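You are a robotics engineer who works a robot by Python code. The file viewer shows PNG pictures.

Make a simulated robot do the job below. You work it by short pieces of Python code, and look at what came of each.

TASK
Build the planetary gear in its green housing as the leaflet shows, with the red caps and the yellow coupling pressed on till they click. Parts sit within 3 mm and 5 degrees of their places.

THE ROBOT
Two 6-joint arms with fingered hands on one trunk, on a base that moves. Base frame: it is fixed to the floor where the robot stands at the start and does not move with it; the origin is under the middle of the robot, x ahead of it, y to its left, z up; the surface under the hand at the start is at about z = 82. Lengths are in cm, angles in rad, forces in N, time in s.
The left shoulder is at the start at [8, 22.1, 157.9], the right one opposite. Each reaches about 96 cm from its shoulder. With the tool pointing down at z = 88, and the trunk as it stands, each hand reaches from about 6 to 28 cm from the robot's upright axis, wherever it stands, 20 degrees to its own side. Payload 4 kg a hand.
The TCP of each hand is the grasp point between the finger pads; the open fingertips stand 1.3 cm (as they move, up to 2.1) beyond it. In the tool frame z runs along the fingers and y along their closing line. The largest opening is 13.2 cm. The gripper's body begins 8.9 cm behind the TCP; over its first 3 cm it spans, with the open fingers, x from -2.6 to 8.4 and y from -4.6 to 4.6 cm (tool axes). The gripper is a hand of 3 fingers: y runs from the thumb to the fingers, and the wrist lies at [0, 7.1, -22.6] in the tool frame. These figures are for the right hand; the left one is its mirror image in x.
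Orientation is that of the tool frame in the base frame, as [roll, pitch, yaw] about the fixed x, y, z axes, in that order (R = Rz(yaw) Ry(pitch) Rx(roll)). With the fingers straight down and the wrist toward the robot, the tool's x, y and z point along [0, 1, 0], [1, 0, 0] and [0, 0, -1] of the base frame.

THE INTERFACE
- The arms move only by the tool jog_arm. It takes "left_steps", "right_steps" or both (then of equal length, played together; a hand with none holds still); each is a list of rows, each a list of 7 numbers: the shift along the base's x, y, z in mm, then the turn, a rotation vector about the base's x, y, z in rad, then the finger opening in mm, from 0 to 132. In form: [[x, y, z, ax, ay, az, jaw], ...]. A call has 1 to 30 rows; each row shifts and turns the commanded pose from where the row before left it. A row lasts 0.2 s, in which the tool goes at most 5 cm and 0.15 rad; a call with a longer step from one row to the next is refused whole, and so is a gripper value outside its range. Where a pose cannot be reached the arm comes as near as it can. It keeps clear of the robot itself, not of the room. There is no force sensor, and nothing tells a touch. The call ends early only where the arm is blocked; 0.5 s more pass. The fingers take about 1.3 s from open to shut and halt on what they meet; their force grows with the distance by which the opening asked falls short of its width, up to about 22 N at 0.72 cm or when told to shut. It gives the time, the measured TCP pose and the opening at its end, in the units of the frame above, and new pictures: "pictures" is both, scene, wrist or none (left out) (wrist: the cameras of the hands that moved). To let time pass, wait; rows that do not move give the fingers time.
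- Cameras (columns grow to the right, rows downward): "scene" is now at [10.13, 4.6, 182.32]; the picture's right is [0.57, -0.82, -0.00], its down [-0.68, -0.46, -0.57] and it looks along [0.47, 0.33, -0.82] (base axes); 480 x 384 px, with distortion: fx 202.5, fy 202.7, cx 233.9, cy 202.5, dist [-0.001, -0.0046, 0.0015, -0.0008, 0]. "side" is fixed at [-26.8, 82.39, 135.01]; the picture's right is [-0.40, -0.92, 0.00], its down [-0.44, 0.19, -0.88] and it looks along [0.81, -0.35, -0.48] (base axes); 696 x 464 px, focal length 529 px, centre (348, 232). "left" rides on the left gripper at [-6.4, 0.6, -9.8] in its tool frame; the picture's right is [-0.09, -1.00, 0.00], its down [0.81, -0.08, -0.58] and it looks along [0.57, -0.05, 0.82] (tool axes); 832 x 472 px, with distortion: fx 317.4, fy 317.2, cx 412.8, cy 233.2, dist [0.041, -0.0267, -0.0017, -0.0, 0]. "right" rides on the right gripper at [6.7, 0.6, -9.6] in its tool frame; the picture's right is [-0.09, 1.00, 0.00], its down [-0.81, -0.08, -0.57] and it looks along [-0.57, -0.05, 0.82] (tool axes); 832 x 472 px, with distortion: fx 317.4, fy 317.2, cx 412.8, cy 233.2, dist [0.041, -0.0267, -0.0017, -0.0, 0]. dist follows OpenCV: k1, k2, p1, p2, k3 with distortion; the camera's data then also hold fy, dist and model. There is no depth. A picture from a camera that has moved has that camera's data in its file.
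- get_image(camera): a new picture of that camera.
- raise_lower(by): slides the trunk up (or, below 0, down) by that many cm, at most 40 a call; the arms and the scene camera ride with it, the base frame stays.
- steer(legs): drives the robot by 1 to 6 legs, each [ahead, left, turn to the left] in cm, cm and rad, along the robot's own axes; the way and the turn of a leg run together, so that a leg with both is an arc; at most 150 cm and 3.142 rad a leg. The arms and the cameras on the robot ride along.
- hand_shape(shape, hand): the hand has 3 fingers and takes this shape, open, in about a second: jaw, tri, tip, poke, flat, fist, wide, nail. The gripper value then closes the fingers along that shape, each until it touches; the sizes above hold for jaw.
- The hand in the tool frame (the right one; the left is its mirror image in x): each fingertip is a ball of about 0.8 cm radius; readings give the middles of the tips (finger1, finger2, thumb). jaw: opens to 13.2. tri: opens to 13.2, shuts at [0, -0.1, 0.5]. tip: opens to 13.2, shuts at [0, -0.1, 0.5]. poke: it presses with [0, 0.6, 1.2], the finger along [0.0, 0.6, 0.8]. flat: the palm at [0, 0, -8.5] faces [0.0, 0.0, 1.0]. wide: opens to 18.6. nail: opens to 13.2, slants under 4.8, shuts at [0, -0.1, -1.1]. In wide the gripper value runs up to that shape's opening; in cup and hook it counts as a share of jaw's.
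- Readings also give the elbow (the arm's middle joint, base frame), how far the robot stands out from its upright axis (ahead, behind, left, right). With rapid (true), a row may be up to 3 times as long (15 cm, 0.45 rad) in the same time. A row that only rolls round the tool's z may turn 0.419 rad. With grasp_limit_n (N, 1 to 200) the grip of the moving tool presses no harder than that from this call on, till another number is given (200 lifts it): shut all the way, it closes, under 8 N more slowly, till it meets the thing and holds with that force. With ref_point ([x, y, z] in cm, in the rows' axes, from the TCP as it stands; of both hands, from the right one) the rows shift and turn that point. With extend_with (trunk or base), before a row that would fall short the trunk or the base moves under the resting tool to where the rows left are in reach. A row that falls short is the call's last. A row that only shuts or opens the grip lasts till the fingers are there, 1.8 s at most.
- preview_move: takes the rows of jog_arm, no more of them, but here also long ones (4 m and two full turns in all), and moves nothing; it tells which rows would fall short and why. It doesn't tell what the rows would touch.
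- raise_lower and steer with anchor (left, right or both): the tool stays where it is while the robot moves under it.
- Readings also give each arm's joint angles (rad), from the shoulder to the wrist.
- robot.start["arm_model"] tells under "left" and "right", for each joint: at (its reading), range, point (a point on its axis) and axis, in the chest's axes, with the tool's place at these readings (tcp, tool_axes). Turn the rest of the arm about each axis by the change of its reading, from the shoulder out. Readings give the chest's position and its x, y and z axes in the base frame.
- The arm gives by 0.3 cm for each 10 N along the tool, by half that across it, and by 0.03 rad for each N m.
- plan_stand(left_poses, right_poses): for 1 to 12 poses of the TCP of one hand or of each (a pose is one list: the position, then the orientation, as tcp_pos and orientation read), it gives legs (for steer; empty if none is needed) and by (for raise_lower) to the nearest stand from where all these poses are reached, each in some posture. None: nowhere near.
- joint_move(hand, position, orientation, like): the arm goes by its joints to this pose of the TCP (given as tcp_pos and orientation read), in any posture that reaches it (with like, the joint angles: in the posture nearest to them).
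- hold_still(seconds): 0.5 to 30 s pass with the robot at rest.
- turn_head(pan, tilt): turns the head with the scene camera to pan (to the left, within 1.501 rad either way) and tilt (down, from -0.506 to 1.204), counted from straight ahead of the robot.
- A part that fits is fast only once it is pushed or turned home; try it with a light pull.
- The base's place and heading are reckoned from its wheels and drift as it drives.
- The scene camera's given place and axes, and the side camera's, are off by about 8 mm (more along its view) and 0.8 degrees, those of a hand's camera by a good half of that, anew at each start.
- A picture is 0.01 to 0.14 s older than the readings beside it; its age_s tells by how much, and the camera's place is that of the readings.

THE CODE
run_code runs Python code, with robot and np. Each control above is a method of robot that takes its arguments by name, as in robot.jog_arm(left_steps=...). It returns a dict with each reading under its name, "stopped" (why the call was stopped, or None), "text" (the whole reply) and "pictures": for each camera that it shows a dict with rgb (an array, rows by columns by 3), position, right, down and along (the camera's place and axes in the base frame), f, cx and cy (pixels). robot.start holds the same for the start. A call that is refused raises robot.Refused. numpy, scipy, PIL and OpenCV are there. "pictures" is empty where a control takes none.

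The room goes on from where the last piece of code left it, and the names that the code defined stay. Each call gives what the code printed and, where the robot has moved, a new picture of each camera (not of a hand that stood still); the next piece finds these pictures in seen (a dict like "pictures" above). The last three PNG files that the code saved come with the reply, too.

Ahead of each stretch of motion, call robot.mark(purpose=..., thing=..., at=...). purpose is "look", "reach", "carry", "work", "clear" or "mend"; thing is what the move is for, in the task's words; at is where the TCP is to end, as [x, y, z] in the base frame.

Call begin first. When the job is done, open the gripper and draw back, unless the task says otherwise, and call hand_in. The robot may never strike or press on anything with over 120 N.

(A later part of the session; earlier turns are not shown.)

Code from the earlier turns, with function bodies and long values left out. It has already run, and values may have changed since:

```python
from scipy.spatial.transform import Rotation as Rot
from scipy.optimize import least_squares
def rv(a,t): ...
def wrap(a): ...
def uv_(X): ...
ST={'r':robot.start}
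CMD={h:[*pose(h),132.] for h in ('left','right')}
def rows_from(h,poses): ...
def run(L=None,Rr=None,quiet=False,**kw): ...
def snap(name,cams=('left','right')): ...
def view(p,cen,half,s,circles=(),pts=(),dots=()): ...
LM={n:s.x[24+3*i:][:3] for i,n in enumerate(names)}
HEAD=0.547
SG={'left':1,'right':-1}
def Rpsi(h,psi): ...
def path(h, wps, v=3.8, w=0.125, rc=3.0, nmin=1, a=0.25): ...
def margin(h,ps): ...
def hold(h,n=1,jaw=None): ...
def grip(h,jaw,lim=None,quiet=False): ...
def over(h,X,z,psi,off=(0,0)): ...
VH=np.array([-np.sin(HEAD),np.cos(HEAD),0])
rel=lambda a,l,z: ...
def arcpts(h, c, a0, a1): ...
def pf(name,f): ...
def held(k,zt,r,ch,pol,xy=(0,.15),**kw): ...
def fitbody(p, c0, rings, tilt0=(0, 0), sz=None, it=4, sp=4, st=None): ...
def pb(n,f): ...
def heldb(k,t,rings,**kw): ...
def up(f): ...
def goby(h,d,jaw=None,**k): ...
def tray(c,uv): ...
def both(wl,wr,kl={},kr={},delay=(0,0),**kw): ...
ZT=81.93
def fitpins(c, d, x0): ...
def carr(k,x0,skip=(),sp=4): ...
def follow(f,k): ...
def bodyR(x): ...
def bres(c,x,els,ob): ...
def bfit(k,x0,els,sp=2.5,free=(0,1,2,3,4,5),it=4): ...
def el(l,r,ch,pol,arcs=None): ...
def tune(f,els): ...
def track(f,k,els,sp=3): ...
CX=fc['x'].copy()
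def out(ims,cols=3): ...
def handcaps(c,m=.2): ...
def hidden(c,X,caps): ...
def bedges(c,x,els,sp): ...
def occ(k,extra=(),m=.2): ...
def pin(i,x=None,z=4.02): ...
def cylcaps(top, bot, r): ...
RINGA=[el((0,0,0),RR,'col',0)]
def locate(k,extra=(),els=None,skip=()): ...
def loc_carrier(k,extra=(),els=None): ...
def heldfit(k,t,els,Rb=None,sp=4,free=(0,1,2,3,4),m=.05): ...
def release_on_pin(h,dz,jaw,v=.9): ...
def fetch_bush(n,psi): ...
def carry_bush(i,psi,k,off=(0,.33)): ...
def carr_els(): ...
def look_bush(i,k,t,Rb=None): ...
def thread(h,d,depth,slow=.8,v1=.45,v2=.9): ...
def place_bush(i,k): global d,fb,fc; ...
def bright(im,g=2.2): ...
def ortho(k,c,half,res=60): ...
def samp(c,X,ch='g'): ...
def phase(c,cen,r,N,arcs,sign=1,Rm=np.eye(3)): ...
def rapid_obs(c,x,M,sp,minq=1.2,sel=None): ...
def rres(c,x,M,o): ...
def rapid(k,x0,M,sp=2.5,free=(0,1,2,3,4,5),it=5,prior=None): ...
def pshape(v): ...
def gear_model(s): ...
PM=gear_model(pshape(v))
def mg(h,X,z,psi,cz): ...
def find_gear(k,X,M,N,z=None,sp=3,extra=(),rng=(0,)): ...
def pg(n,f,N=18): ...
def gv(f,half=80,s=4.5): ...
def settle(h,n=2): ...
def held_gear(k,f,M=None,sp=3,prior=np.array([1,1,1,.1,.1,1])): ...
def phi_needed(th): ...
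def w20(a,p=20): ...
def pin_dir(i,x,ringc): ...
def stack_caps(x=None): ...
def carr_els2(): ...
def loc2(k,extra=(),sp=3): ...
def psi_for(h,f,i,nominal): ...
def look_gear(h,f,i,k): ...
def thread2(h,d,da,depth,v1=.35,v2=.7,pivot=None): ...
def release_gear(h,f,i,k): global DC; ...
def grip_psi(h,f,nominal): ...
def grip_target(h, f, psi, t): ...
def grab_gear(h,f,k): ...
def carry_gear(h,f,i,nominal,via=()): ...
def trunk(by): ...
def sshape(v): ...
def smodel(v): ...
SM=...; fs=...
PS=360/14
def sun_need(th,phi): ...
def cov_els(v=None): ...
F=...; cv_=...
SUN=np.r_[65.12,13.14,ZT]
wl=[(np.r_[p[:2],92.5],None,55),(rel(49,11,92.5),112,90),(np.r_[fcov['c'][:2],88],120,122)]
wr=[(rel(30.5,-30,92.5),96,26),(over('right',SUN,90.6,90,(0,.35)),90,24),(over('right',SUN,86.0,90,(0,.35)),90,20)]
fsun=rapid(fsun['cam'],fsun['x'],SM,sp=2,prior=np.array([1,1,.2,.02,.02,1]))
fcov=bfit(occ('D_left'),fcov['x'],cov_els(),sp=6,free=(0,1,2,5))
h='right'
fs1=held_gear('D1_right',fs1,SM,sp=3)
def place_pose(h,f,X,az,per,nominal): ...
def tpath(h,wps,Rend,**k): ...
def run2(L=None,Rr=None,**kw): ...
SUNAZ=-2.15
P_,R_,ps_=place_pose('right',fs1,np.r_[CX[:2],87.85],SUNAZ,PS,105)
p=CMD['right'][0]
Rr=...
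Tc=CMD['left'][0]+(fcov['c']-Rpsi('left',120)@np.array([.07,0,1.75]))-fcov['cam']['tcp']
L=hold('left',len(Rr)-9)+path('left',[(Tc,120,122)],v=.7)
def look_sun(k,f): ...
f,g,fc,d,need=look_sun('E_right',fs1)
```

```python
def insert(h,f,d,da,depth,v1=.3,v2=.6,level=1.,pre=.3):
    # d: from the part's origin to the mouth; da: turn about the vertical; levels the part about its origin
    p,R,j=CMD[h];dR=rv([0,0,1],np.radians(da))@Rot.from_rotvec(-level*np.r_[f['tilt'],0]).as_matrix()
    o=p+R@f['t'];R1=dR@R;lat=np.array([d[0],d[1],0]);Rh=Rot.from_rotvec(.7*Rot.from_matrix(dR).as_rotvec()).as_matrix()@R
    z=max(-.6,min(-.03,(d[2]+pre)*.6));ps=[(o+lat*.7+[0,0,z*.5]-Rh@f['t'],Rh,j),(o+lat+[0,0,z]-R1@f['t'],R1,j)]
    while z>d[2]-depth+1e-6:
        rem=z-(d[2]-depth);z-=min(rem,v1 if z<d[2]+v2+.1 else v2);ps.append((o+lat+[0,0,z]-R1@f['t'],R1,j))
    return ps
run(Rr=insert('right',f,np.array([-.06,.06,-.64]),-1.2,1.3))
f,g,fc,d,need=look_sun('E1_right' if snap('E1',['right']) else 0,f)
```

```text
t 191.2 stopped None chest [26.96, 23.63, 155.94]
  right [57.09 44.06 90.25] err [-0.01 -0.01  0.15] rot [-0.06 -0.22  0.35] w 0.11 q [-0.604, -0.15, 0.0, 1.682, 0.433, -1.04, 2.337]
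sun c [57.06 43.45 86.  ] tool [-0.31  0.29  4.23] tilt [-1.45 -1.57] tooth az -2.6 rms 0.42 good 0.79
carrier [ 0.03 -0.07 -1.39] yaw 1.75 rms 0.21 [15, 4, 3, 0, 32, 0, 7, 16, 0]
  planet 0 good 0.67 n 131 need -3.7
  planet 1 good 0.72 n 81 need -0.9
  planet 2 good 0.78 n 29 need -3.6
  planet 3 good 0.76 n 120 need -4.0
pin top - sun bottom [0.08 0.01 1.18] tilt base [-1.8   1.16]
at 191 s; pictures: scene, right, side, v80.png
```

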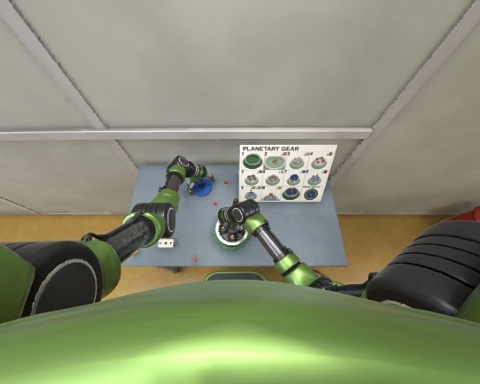

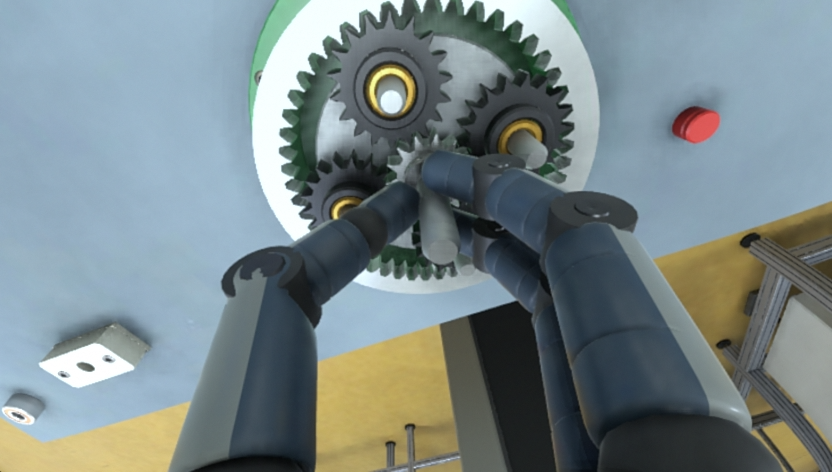

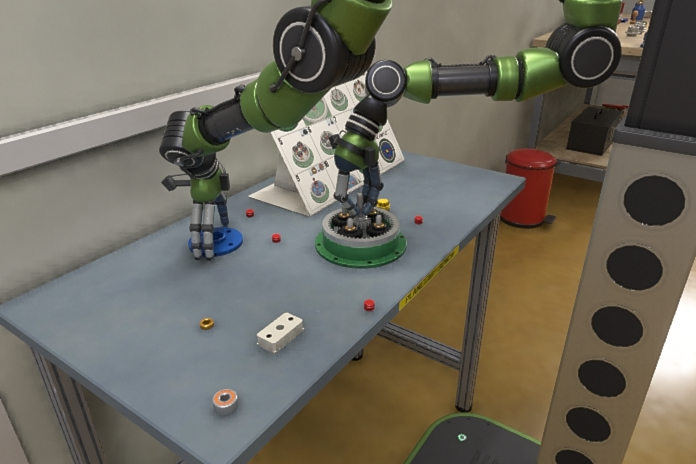

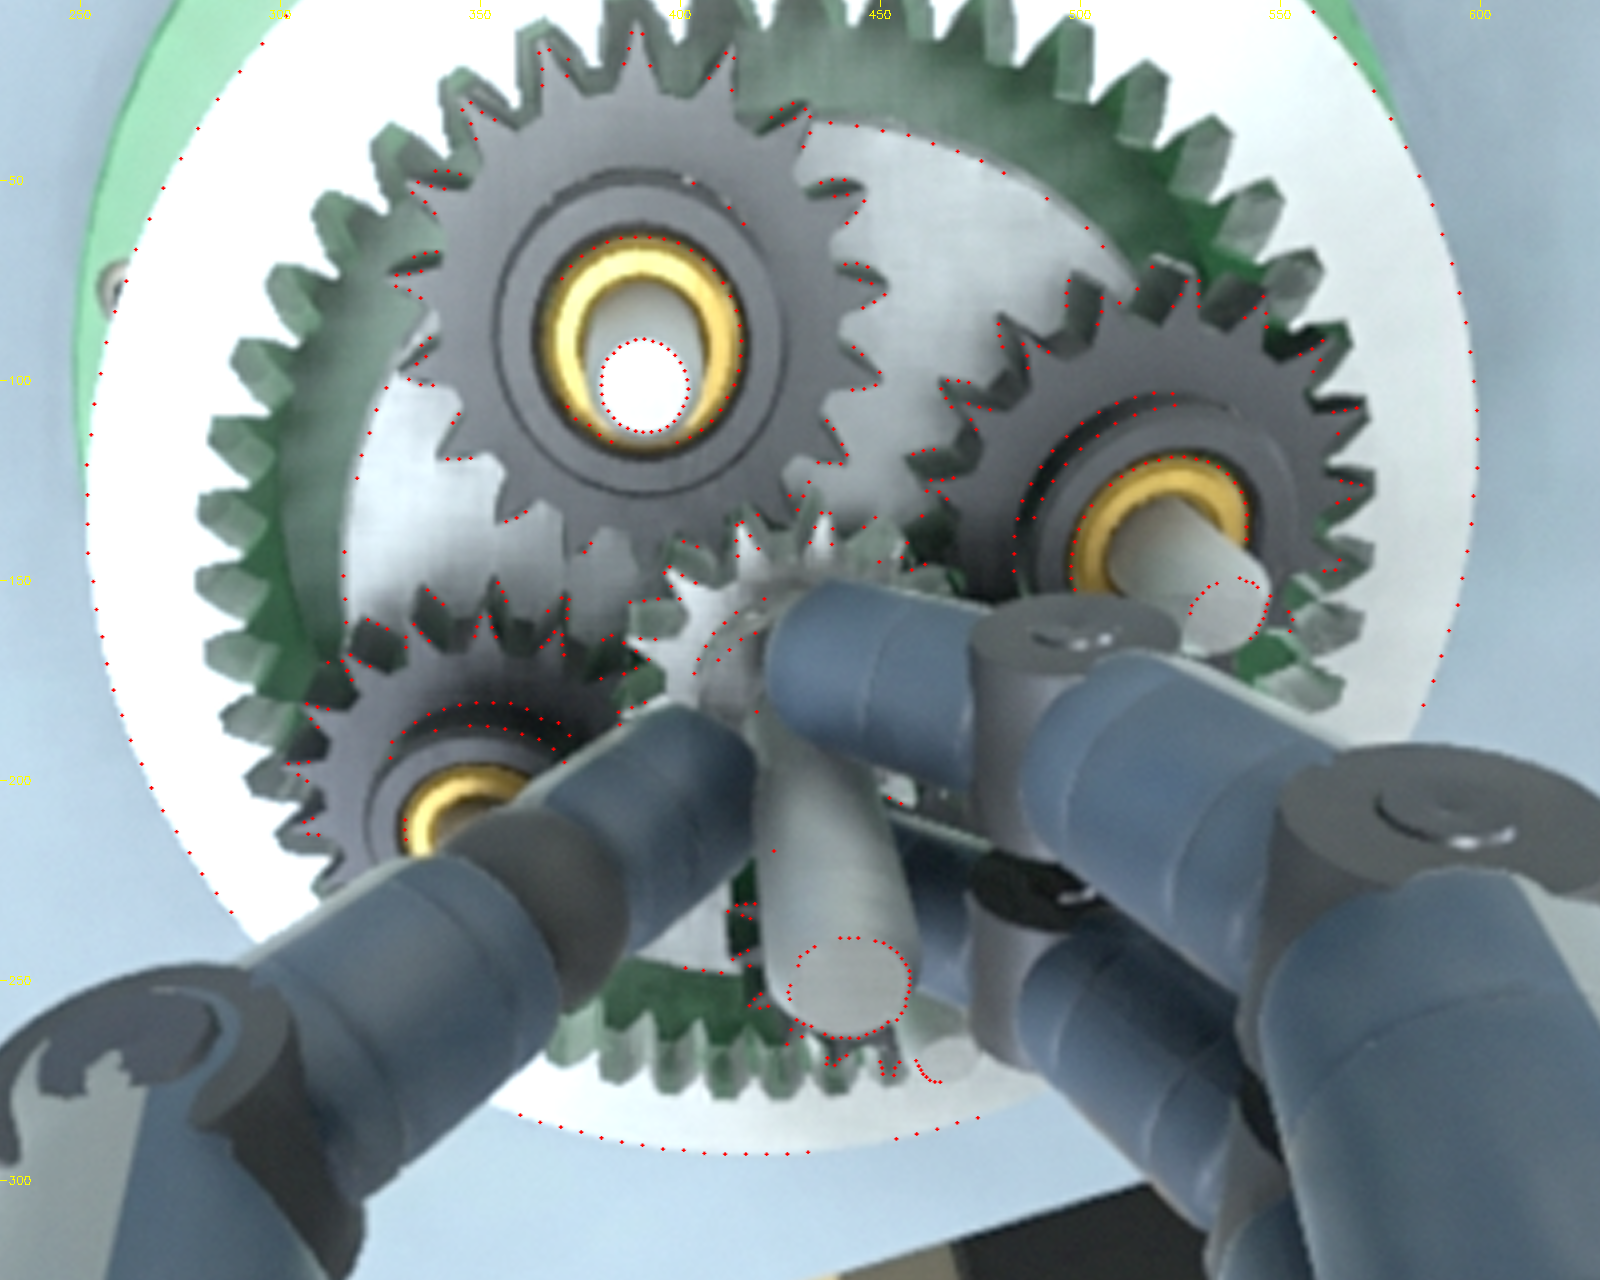

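```python
p,R,j=CMD['right']
run(Rr=[(p+[-.05,-.11,-.08],R,j),(p+[-.05,-.13,-.35],R,j),(p+[-.05,-.13,-.62],R,j)])
snap('E2',['right']);f,g,fc,d,need=look_sun('E2_right',f)
```

```text
t 192.1 stopped None chest [26.95, 23.62, 155.94]
  right [56.94 43.87 89.55] err [-0.11 -0.07  0.07] rot [-0.06 -0.22  0.35] w 0.12 q [-0.606, -0.152, 0.0, 1.665, 0.438, -1.021, 2.328]
sun c [57.08 43.38 85.29] tool [-0.2   0.21  4.21] tilt [-0.1   0.41] tooth az -3.0 rms 0.36 good 0.69
carrier [ 0.04 -0.04 -1.39] yaw 1.61 rms 0.23 [15, 3, 3, 0, 32, 0, 16, 11, 0]
  planet 0 good 0.66 n 140 need -4.4
  planet 1 good 0.62 n 69 need -0.4
  planet 2 good 0.69 n 29 need -4.8
  planet 3 good 0.77 n 126 need -3.9
pin top - sun bottom [0.09 0.06 1.82] tilt base [ 0.   -0.42]
at 192 s; pictures: scene, right, side, v81.png
```

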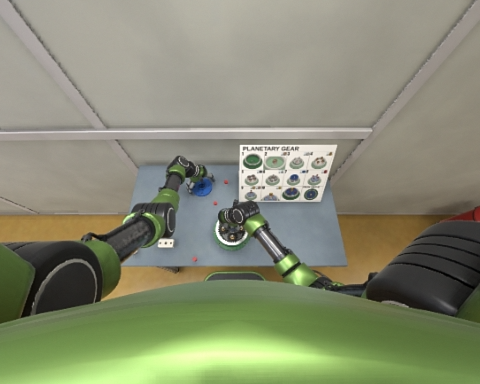

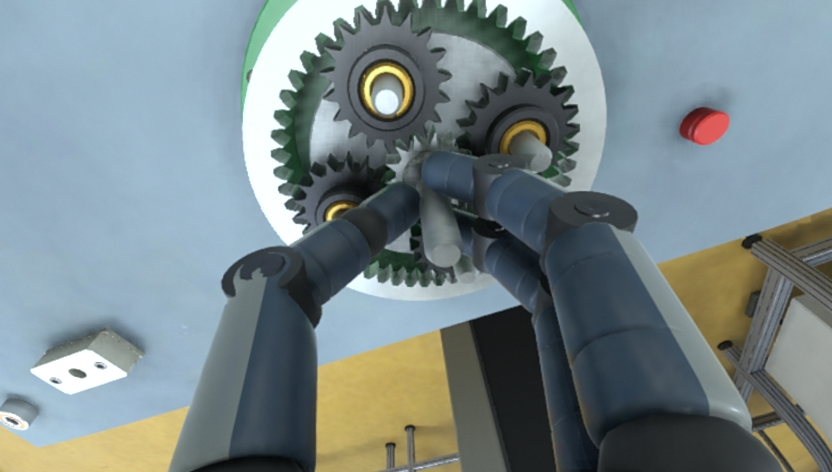

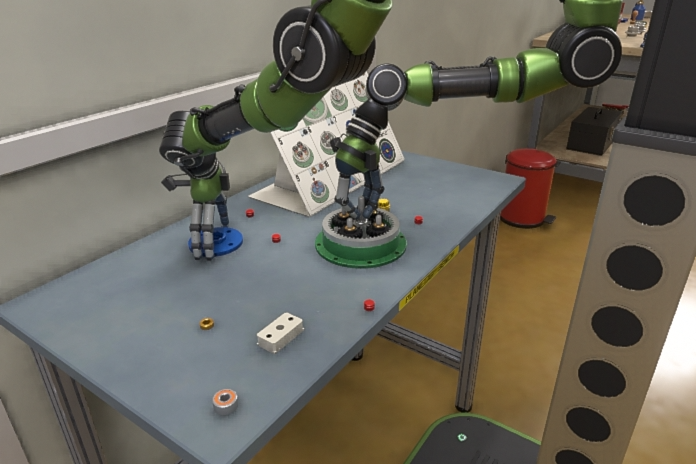

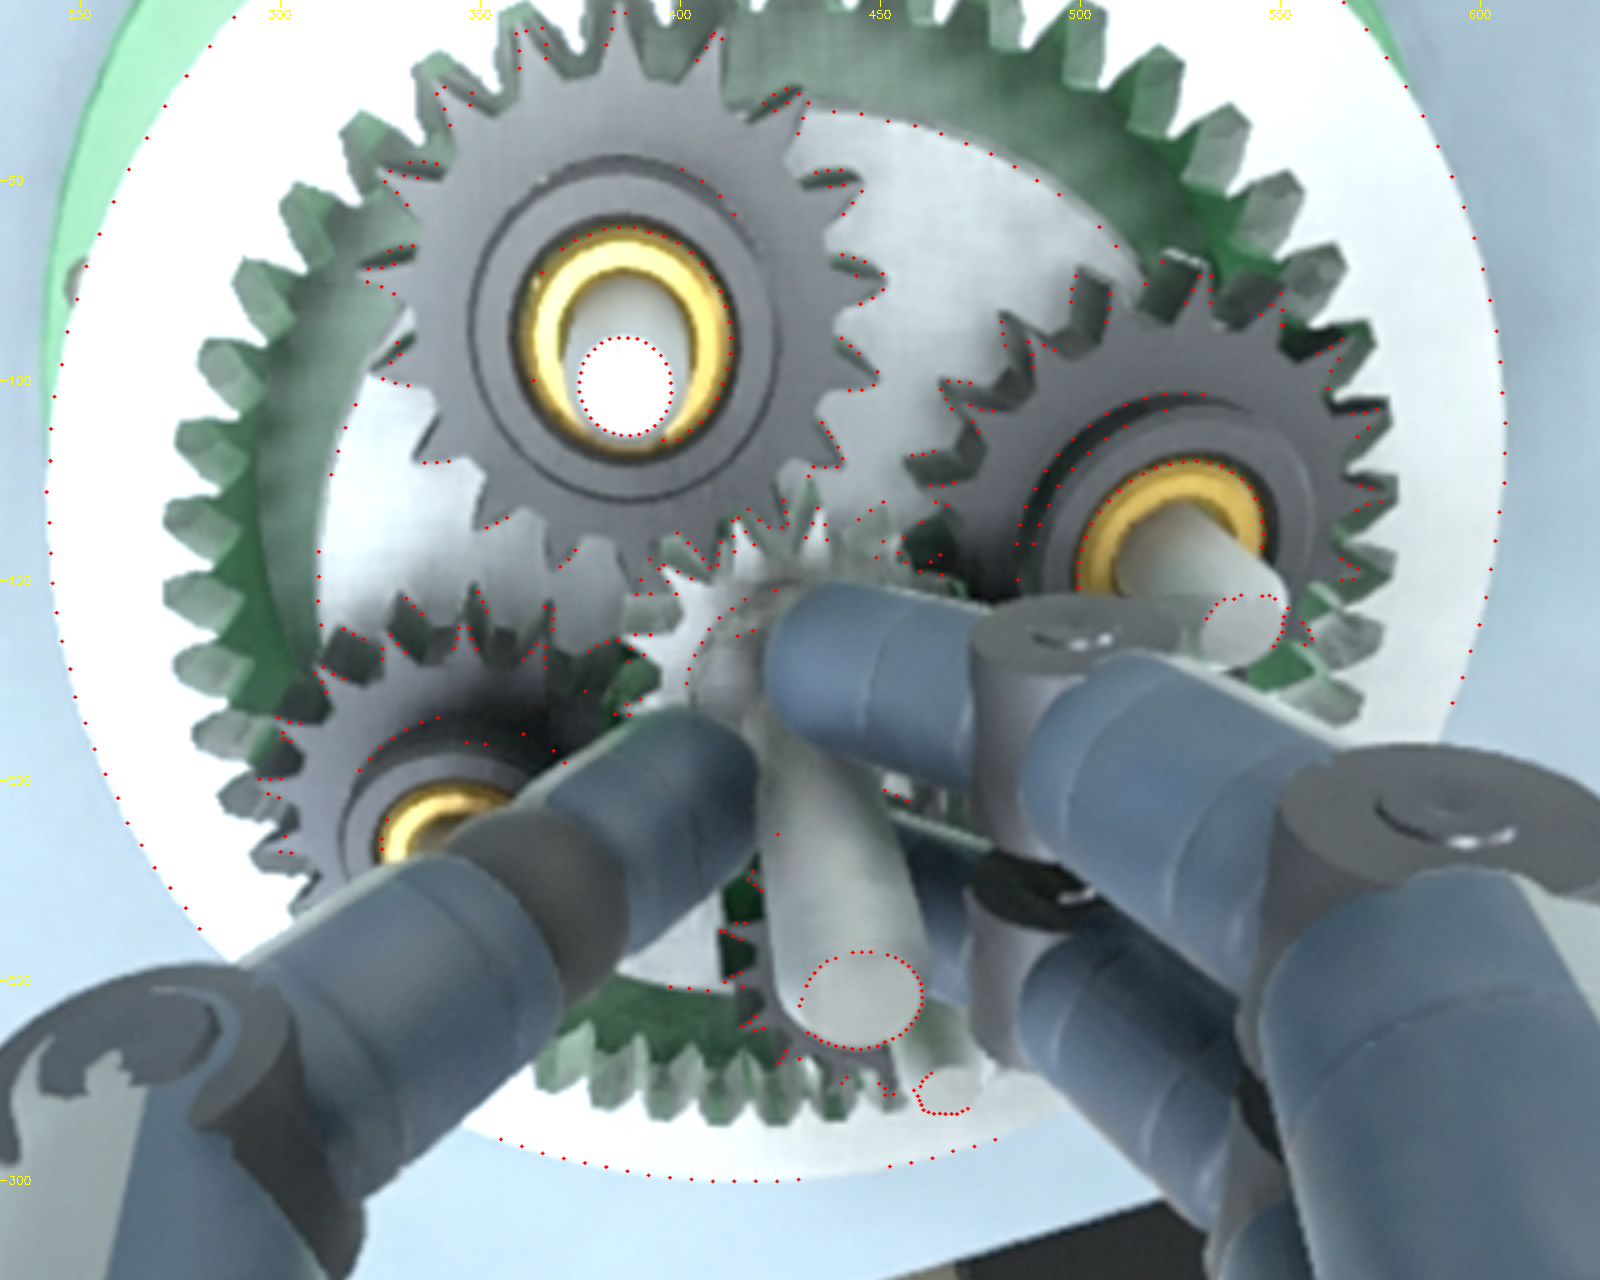

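```python
robot.mark(purpose='clear',thing='sun gear',at=list(CMD['right'][0]+[0,0,5]))
run(Rr=hold('right',1,24),quiet=True)
snap('E3',['right'])
c=occ('E3_right',m=.05);fz=rapid(c,f['x'],SM,sp=4,prior=np.array([1,1,1,.1,.1,1]));fz=rapid(c,fz['x'],SM,sp=2,prior=np.array([1,1,1,.1,.1,1]));pg('sun',fz,14)
g,fc=loc2('E3_right',cylcaps(fz['c']+[0,0,1.1],fz['c']+[0,0,.1],2.1)+[(fz['c']+[0,0,6.5],fz['c']+[0,0,1],.65)]);print(fz['c']-fc['c'],np.degrees(fz['tilt']))
fcov=bfit(occ('E_left'),fcov['x'],cov_els(),sp=6,free=(0,1,2,3,4,5));pb('cover',fcov);print(np.degrees(fcov['x'][5]-HEAD))
out([view(dict(c,rgb=bright(c['rgb'],1.3)),(430,185),110,4,dots=[fz['E']]),view(dict(fcov['cam'],rgb=bright(fcov['cam']['rgb'],1.5)),fcov['c']+[0,0,1],(160,140),3.1,dots=[fcov['E']])],2)
```

```text
sun c [57.18 43.34 85.41] tool [-0.15  0.25  4.06] tilt [-0.03  0.17] tooth az -2.5 rms 0.51 good 0.71
carrier [ 0.04 -0.05 -1.39] yaw 1.67 rms 0.40 [12, 4, 6, 0, 32, 0, 27, 0, 6]
[-0.03 -0.06  0.11] [ 0.02 -0.17]
cover c [69.661, 70.086, 81.89] tool [0.278, 0.051, 1.809] tilt [0.2, 0.2] rms 0.63 n 414
4.871912636853862
at 193 s; pictures: scene, right, side, v82.png
```

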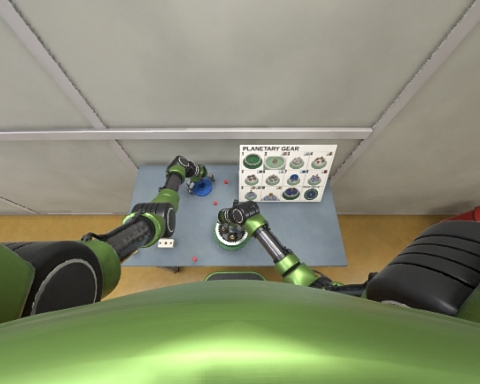

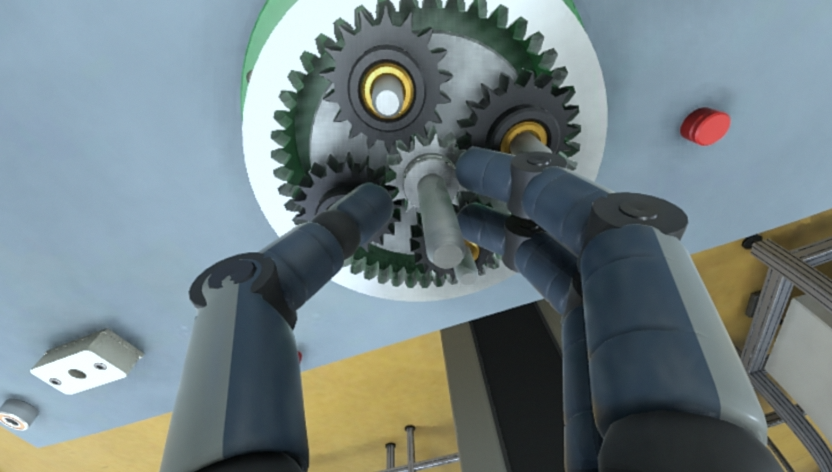

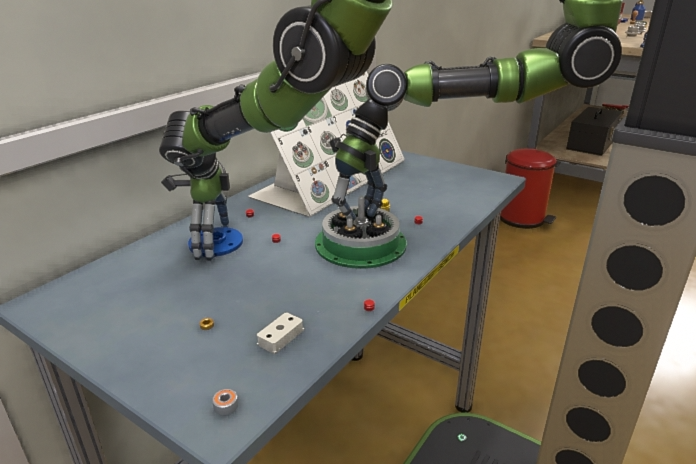

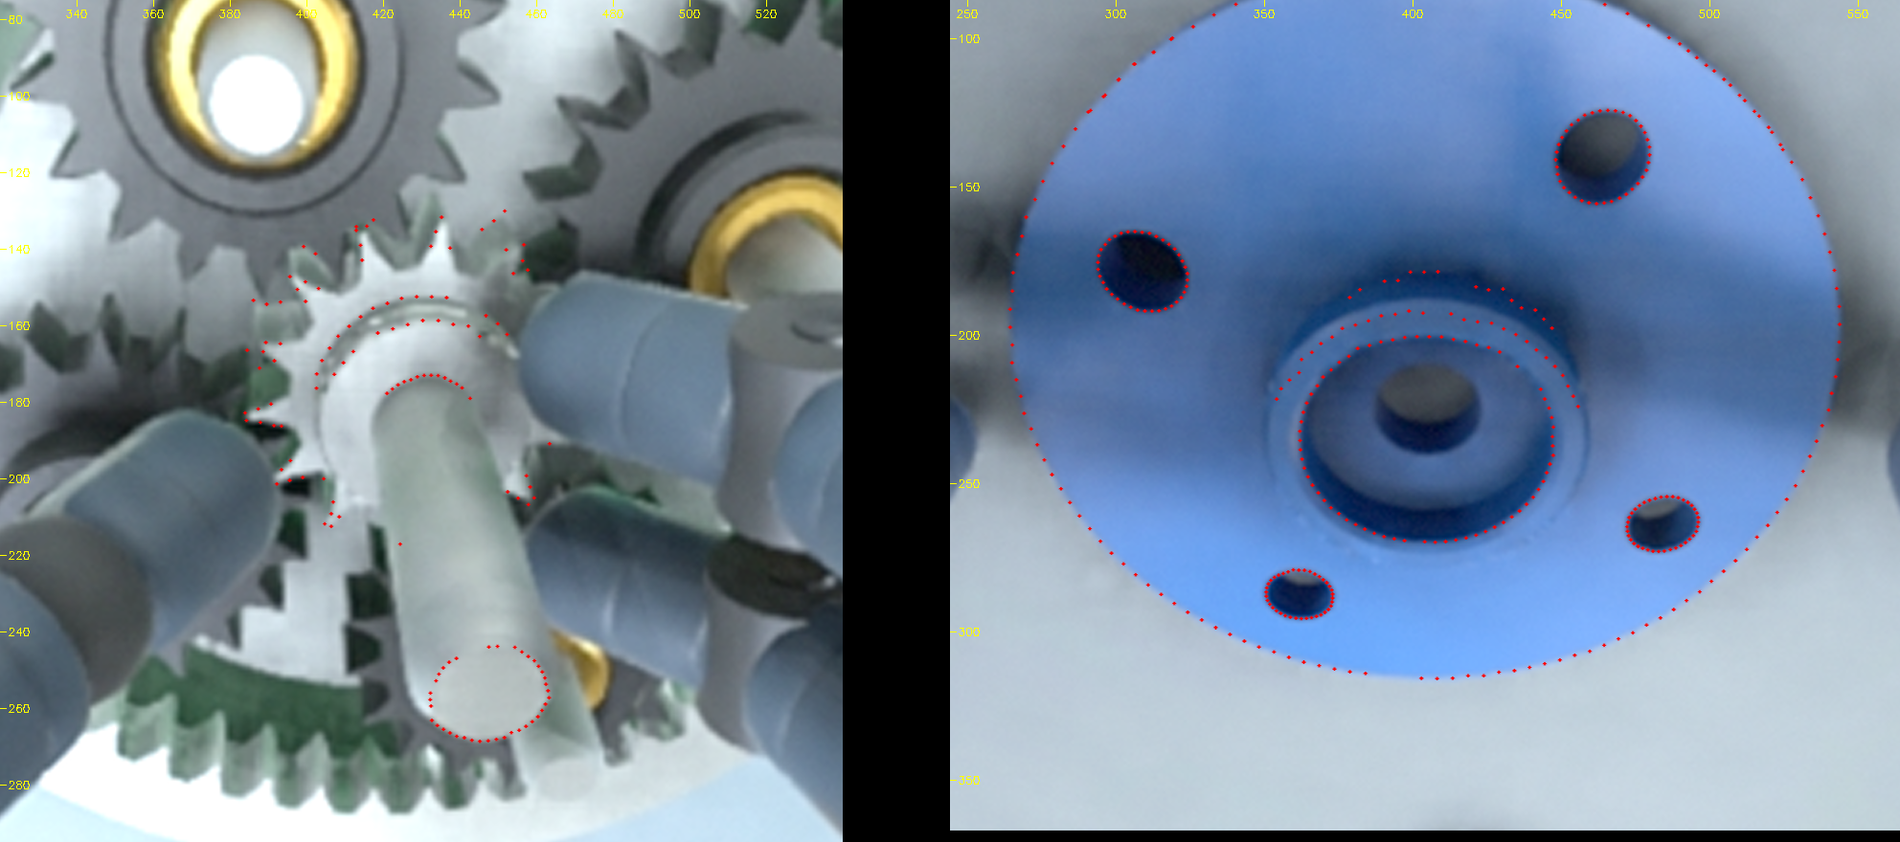

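```python
def cov_els(v=None):
    v=v or cv_
    E=[el([0,0,v['t']],v['R'],'col',0,[(45,315)]),el([0,0,0],v['R'],'col',0,[(-25,25)]),el([0,0,v['ht']],v['ir'],'col',0),el([0,0,v['t']],v['cr'],'g',1,[(100,260)])]
    for a in range(4): E.append(el([4*np.cos(a*np.pi/2),4*np.sin(a*np.pi/2),v['t']],v['pr'],'col',0))
    return E
cv_=dict(R=5.42,t=.8,ht=1.75,ir=1.63,pr=.52,cr=.7);names=list(cv_)
F=[bfit(occ(k),x_,cov_els(),sp=3) for k,x_ in (('E_left',fcov['x']),('D_left',fcov['x']),('C_left',F[0]['x']))]
for it in range(3):
    def res(y):
        E=cov_els(dict(zip(names,y[:6])));return np.concatenate([np.concatenate(bres(f_['cam'],y[6+6*i:12+6*i],E,f_['ob'])) for i,f_ in enumerate(F)]+[y[9+6*i:11+6*i]*300 for i in range(3)])
    y=least_squares(res,np.r_[[cv_[n] for n in names],np.concatenate([f_['x'] for f_ in F])],loss='soft_l1',f_scale=.4).x;cv_=dict(zip(names,map(float,y[:6])))
    F=[bfit(f_['cam'],y[6+6*i:12+6*i],cov_els(),sp=2) for i,f_ in enumerate(F)]
print(cv_)
for f_ in F: pb('cover',f_);print(np.degrees(f_['x'][5]-HEAD))
fcov=F[0];SUNX=fz['x'].copy();CX[5]=fc['x'][5]
Tc=CMD['left'][0]+(fcov['c']-Rpsi('left',120)@np.array([.07,0.03,1.36]))-fcov['cam']['tcp'];print(Tc-CMD['left'][0])
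p=CMD['right'][0];capD=LM['capD']
robot.mark(purpose='reach',thing='blue cover',at=list(Tc))
Rr=path('right',[(np.r_[p[:2],95.5],None,24),(np.r_[capD[:2],94]+VH*2,102,26),(over('right',capD,87.5,100,(0,.3)),100,26)],v=3,rc=1.5)
L=path('left',[(Tc,120,120)],v=.2)
run2(L,Rr);print(ST['r']['left_fingertips'])
snap('F',['left','right']);f_=bfit(occ('F_left'),fcov['x'],cov_els(),sp=4);pb('cover',f_);fcov=f_
```

```text
{'R': 5.393337736577807, 't': 0.8292198566060512, 'ht': 1.681817039846844, 'ir': 1.6263198148274811, 'pr': 0.5248447450276865, 'cr': 0.7290069941708452}
cover c [69.663, 70.091, 81.891] tool [0.272, 0.052, 1.809] tilt [0.2, -0.1] rms 0.19 n 356
4.865514504947908
cover c [69.7, 70.054, 81.905] tool [-0.082, -0.049, 6.166] tilt [0.3, -0.0] rms 0.18 n 350
4.905418112981348
cover c [69.755, 70.068, 81.836] tool [19.405, 0.964, 5.953] tilt [0.2, -0.1] rms 0.41 n 363
4.7878168118986455
[-0.11 -0.16 -0.45]
t 195.7 stopped None chest [26.94, 23.6, 155.85]
  left [69.72 69.91 83.43] err [-0.05 -0.14  0.28] rot [ 0.34 -0.22 -0.12] w 11.88 q [0.023, 0.457, 0.0, 0.674, 0.787, -0.92, 1.637]
  right [60.29 28.18 87.44] err [-0.03 -0.14 -0.06] rot [-0.16 -0.    0.49] w 2.36 q [-0.077, -0.401, 0.0, 1.796, 0.707, -1.278, 1.648]
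[[-1.2, 6.74, 0.51], [1.21, 6.82, 0.51], [-0.02, -6.86, 0.36]]
cover c [69.645, 70.104, 81.933] tool [-0.02, 0.072, 1.411] tilt [0.2, -0.2] rms 0.20 n 355
at 196 s; pictures: scene, right, left, side
```

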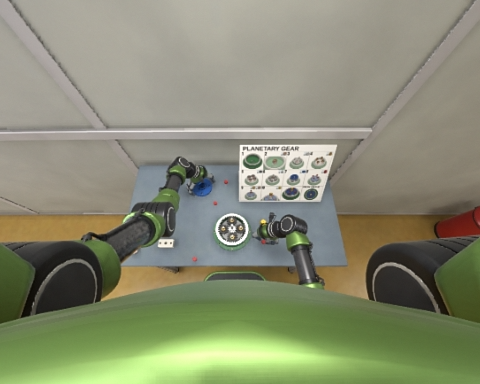

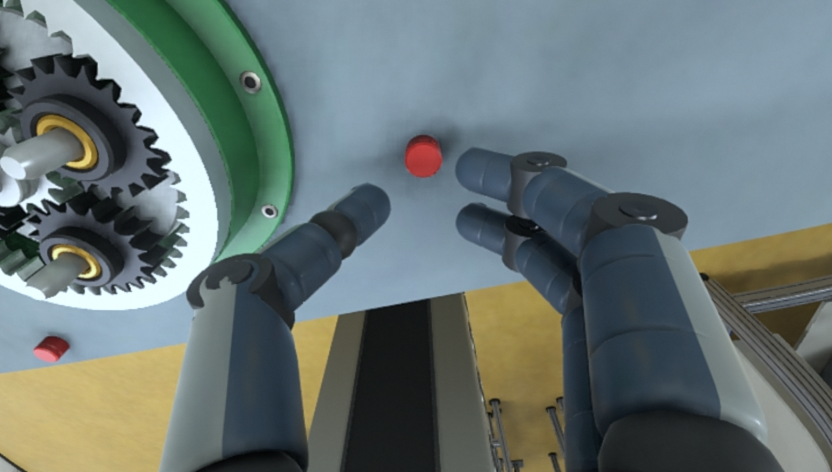

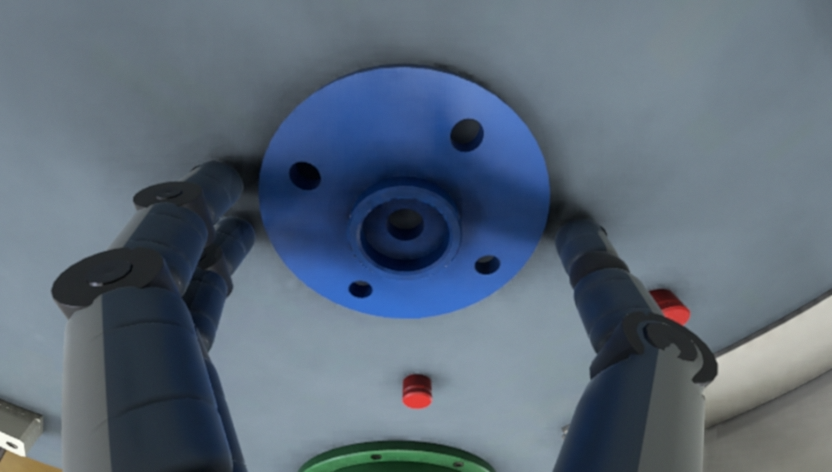

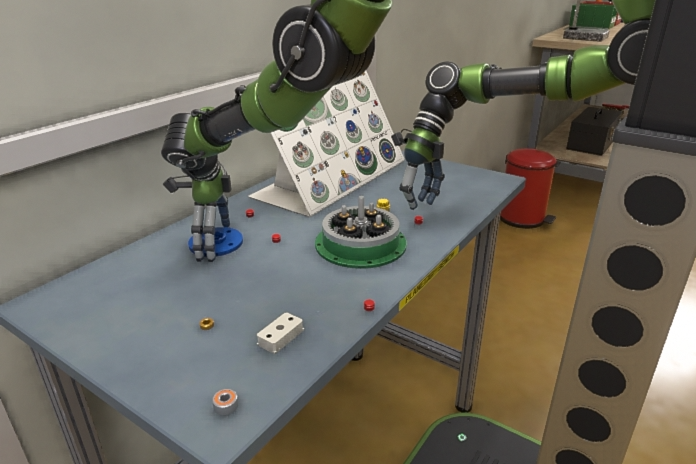

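```python
h='left';grip(h,0,10,quiet=True);settle(h);print(ST['r']['left_fingertips'])
robot.mark(purpose='carry',thing='blue cover',at=list(LM['ring']+[0,0,2.1]))
goby(h,[0,0,1.1],v=.4);print(ST['r'][h+'_fingertips'])
snap('F1',[h]);fv=heldfit('F1_left',fcov['t'],cov_els(),Rb=fcov['Rb'],sp=5,free=(0,1,2,3,4,5));pb('cover',fv);print(np.degrees(fv['x'][5]-HEAD))
out([view(dict(fv['cam'],rgb=bright(fv['cam']['rgb'],1.5)),(410,200),(220,150),3.5,dots=[fv['E']])])
```

```text
tips [[-1.23, 6.09, 0.55], [1.27, 5.93, 0.49], [0.01, -6.0, 0.39]]
[[-1.17, 6.04, 0.48], [1.27, 5.93, 0.49], [-0.06, -5.86, 0.39]]
t 198.2 stopped None chest [26.95, 23.61, 155.85]
  left [69.63 70.11 84.39] err [-0.14  0.06  0.14] rot [ 0.34 -0.22 -0.12] w 10.06 q [0.023, 0.424, 0.0, 0.766, 0.757, -0.962, 1.688]
[[-1.17, 6.04, 0.48], [1.27, 5.93, 0.49], [-0.06, -5.86, 0.39]]
cover c [69.584, 70.199, 82.913] tool [-0.008, 0.122, 1.448] tilt [-0.0, 0.0] rms 0.21 n 348
4.730520342913545
at 198 s; pictures: scene, left, side, v83.png
```

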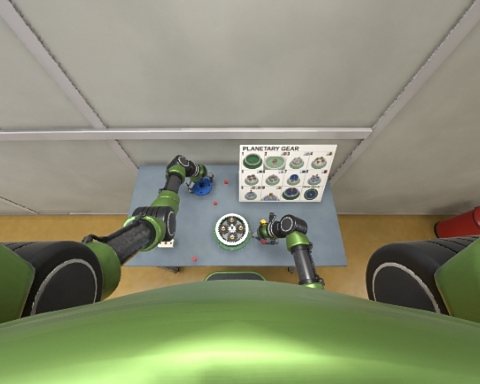

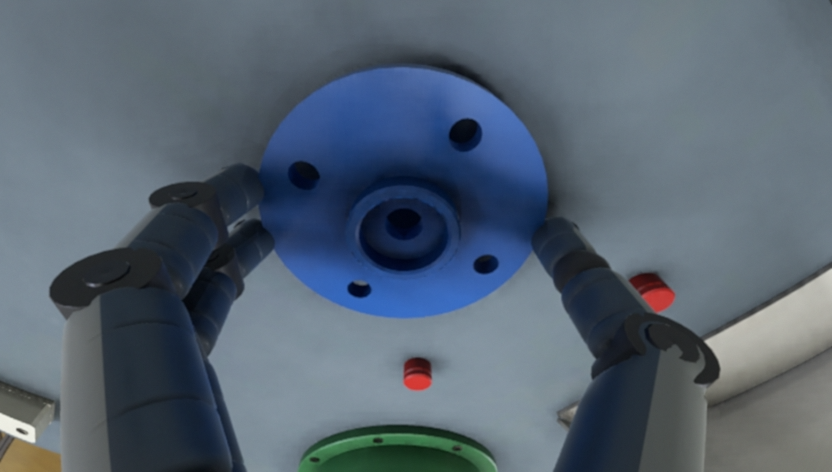

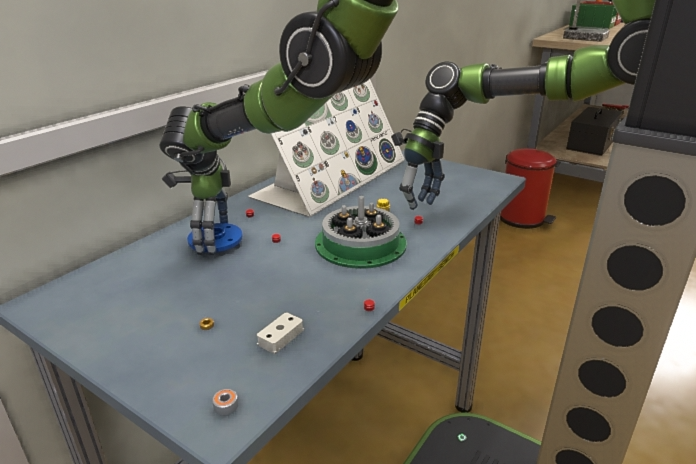

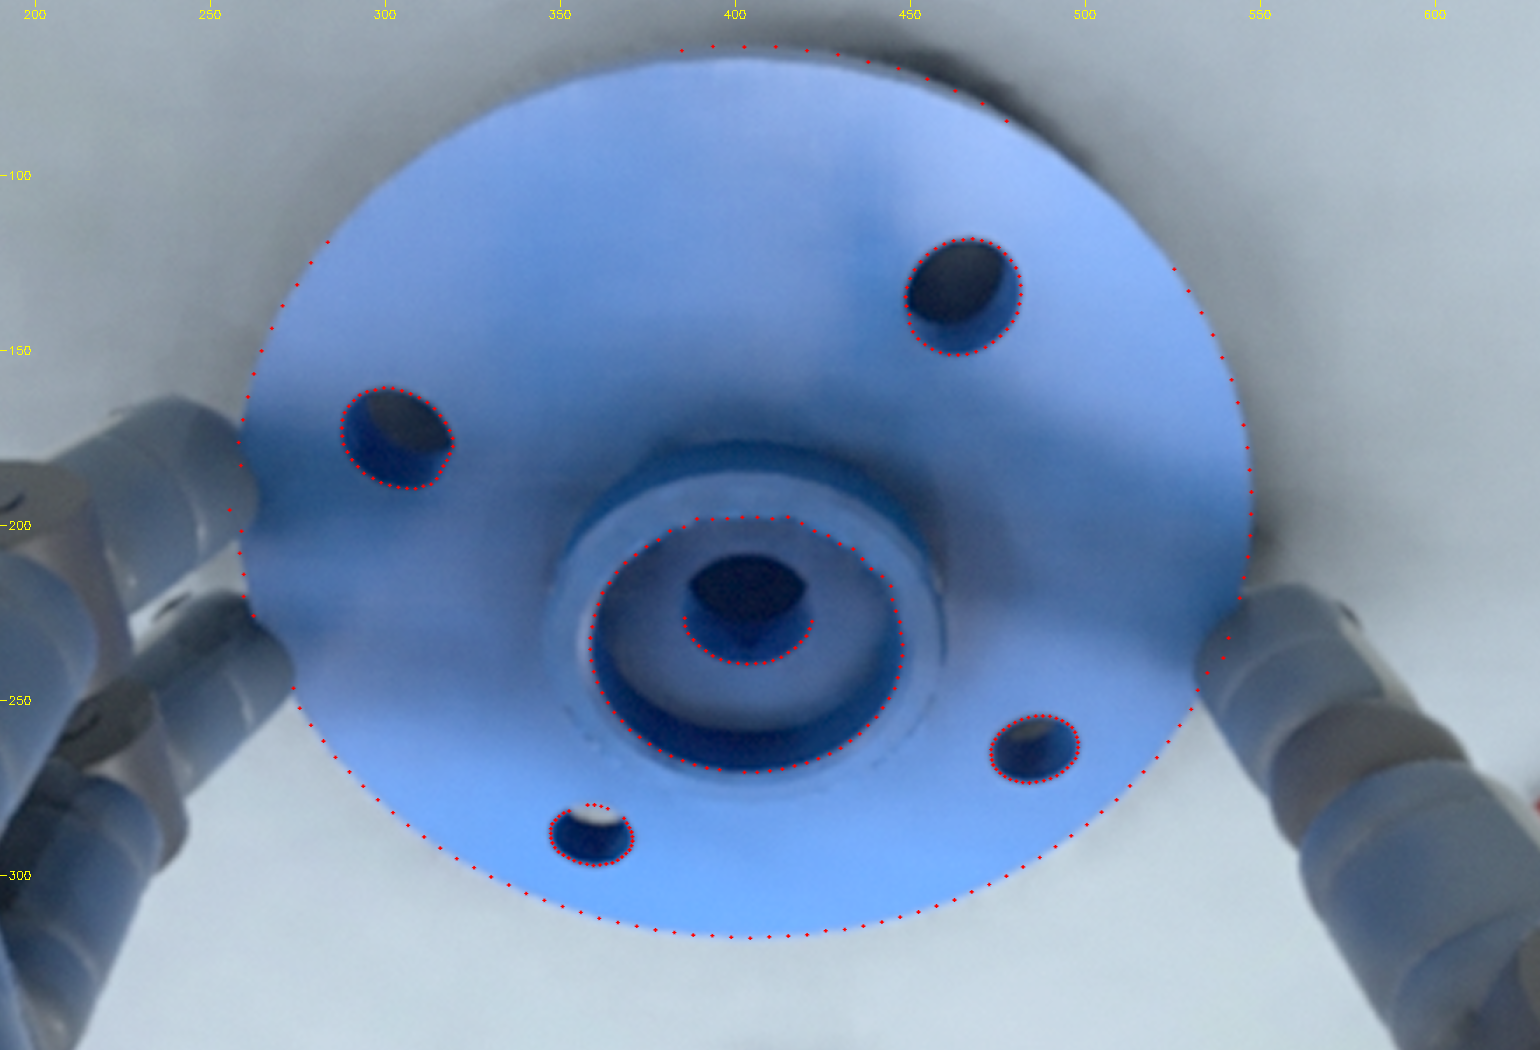

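```python
h='left';CARAZ=1.95
P_,R_,ps_=place_pose(h,fv,np.r_[LM['ring'][:2]+[0,-.03],92.85],CARAZ,90,117);print(P_,ps_)
p=CMD[h][0]
L=tpath(h,[(np.r_[p[:2],88],None,None),(np.r_[P_[:2]+(p[:2]-P_[:2])*.45,95.6],ps_,None),(np.r_[P_[:2],95.6],ps_,None),(P_,ps_,None)],R_,v=2.8,rc=2.5)
run2(L)
def look_cover(k,f,right=True):
    snap(k,['left','right']);kl=k+'_left'
    f=heldfit(kl,f['t'],cov_els(),Rb=f['Rb'],sp=4,free=(0,1,2,3,4,5));pb('cover',f);u=up(f);print('  az %.2f'%np.degrees(f['x'][5]-HEAD),'tilt base',np.degrees(f['tilt']))
    c=occ(kl,cylcaps(f['c']+u*.5,f['c']+u*.3,5.6));g=bfit(c,np.r_[LM['ring'],0,0,0],RINGA,sp=5,free=(0,1,2));pb('ring',g)
    d=g['c']-f['c'];print('ring - cover',d)
    out([view(dict(c,rgb=bright(c['rgb'],1.3)),(410,190),(250,185),3.4,dots=[f['E'],g['E']])]);return f,g,d
fv,g,d=look_cover('G',fv)
```

```text
[57.23 43.41 94.3 ] 117.07878701111393
t 201.5 stopped None chest [26.87, 23.51, 155.99]
  left [57.32 43.22 94.5 ] err [ 0.09 -0.19  0.2 ] rot [-0.23 -0.07  0.28] w 8.55 q [-0.538, -0.243, 0.0, 1.88, 0.401, -1.049, 2.485]
cover c [57.192, 43.44, 93.072] tool [-0.026, 0.147, 1.473] tilt [-0.2, 0.7] rms 1.22 n 140
  az 2.39 tilt base [-0.49  0.51]
ring c [57.172, 43.51, 86.727] tool [-0.04, 0.222, 7.817] tilt [0.0, 0.0] rms 0.16 n 48
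ring - cover [-0.02  0.07 -6.34]
at 202 s; pictures: scene, left, side, v84.png
```

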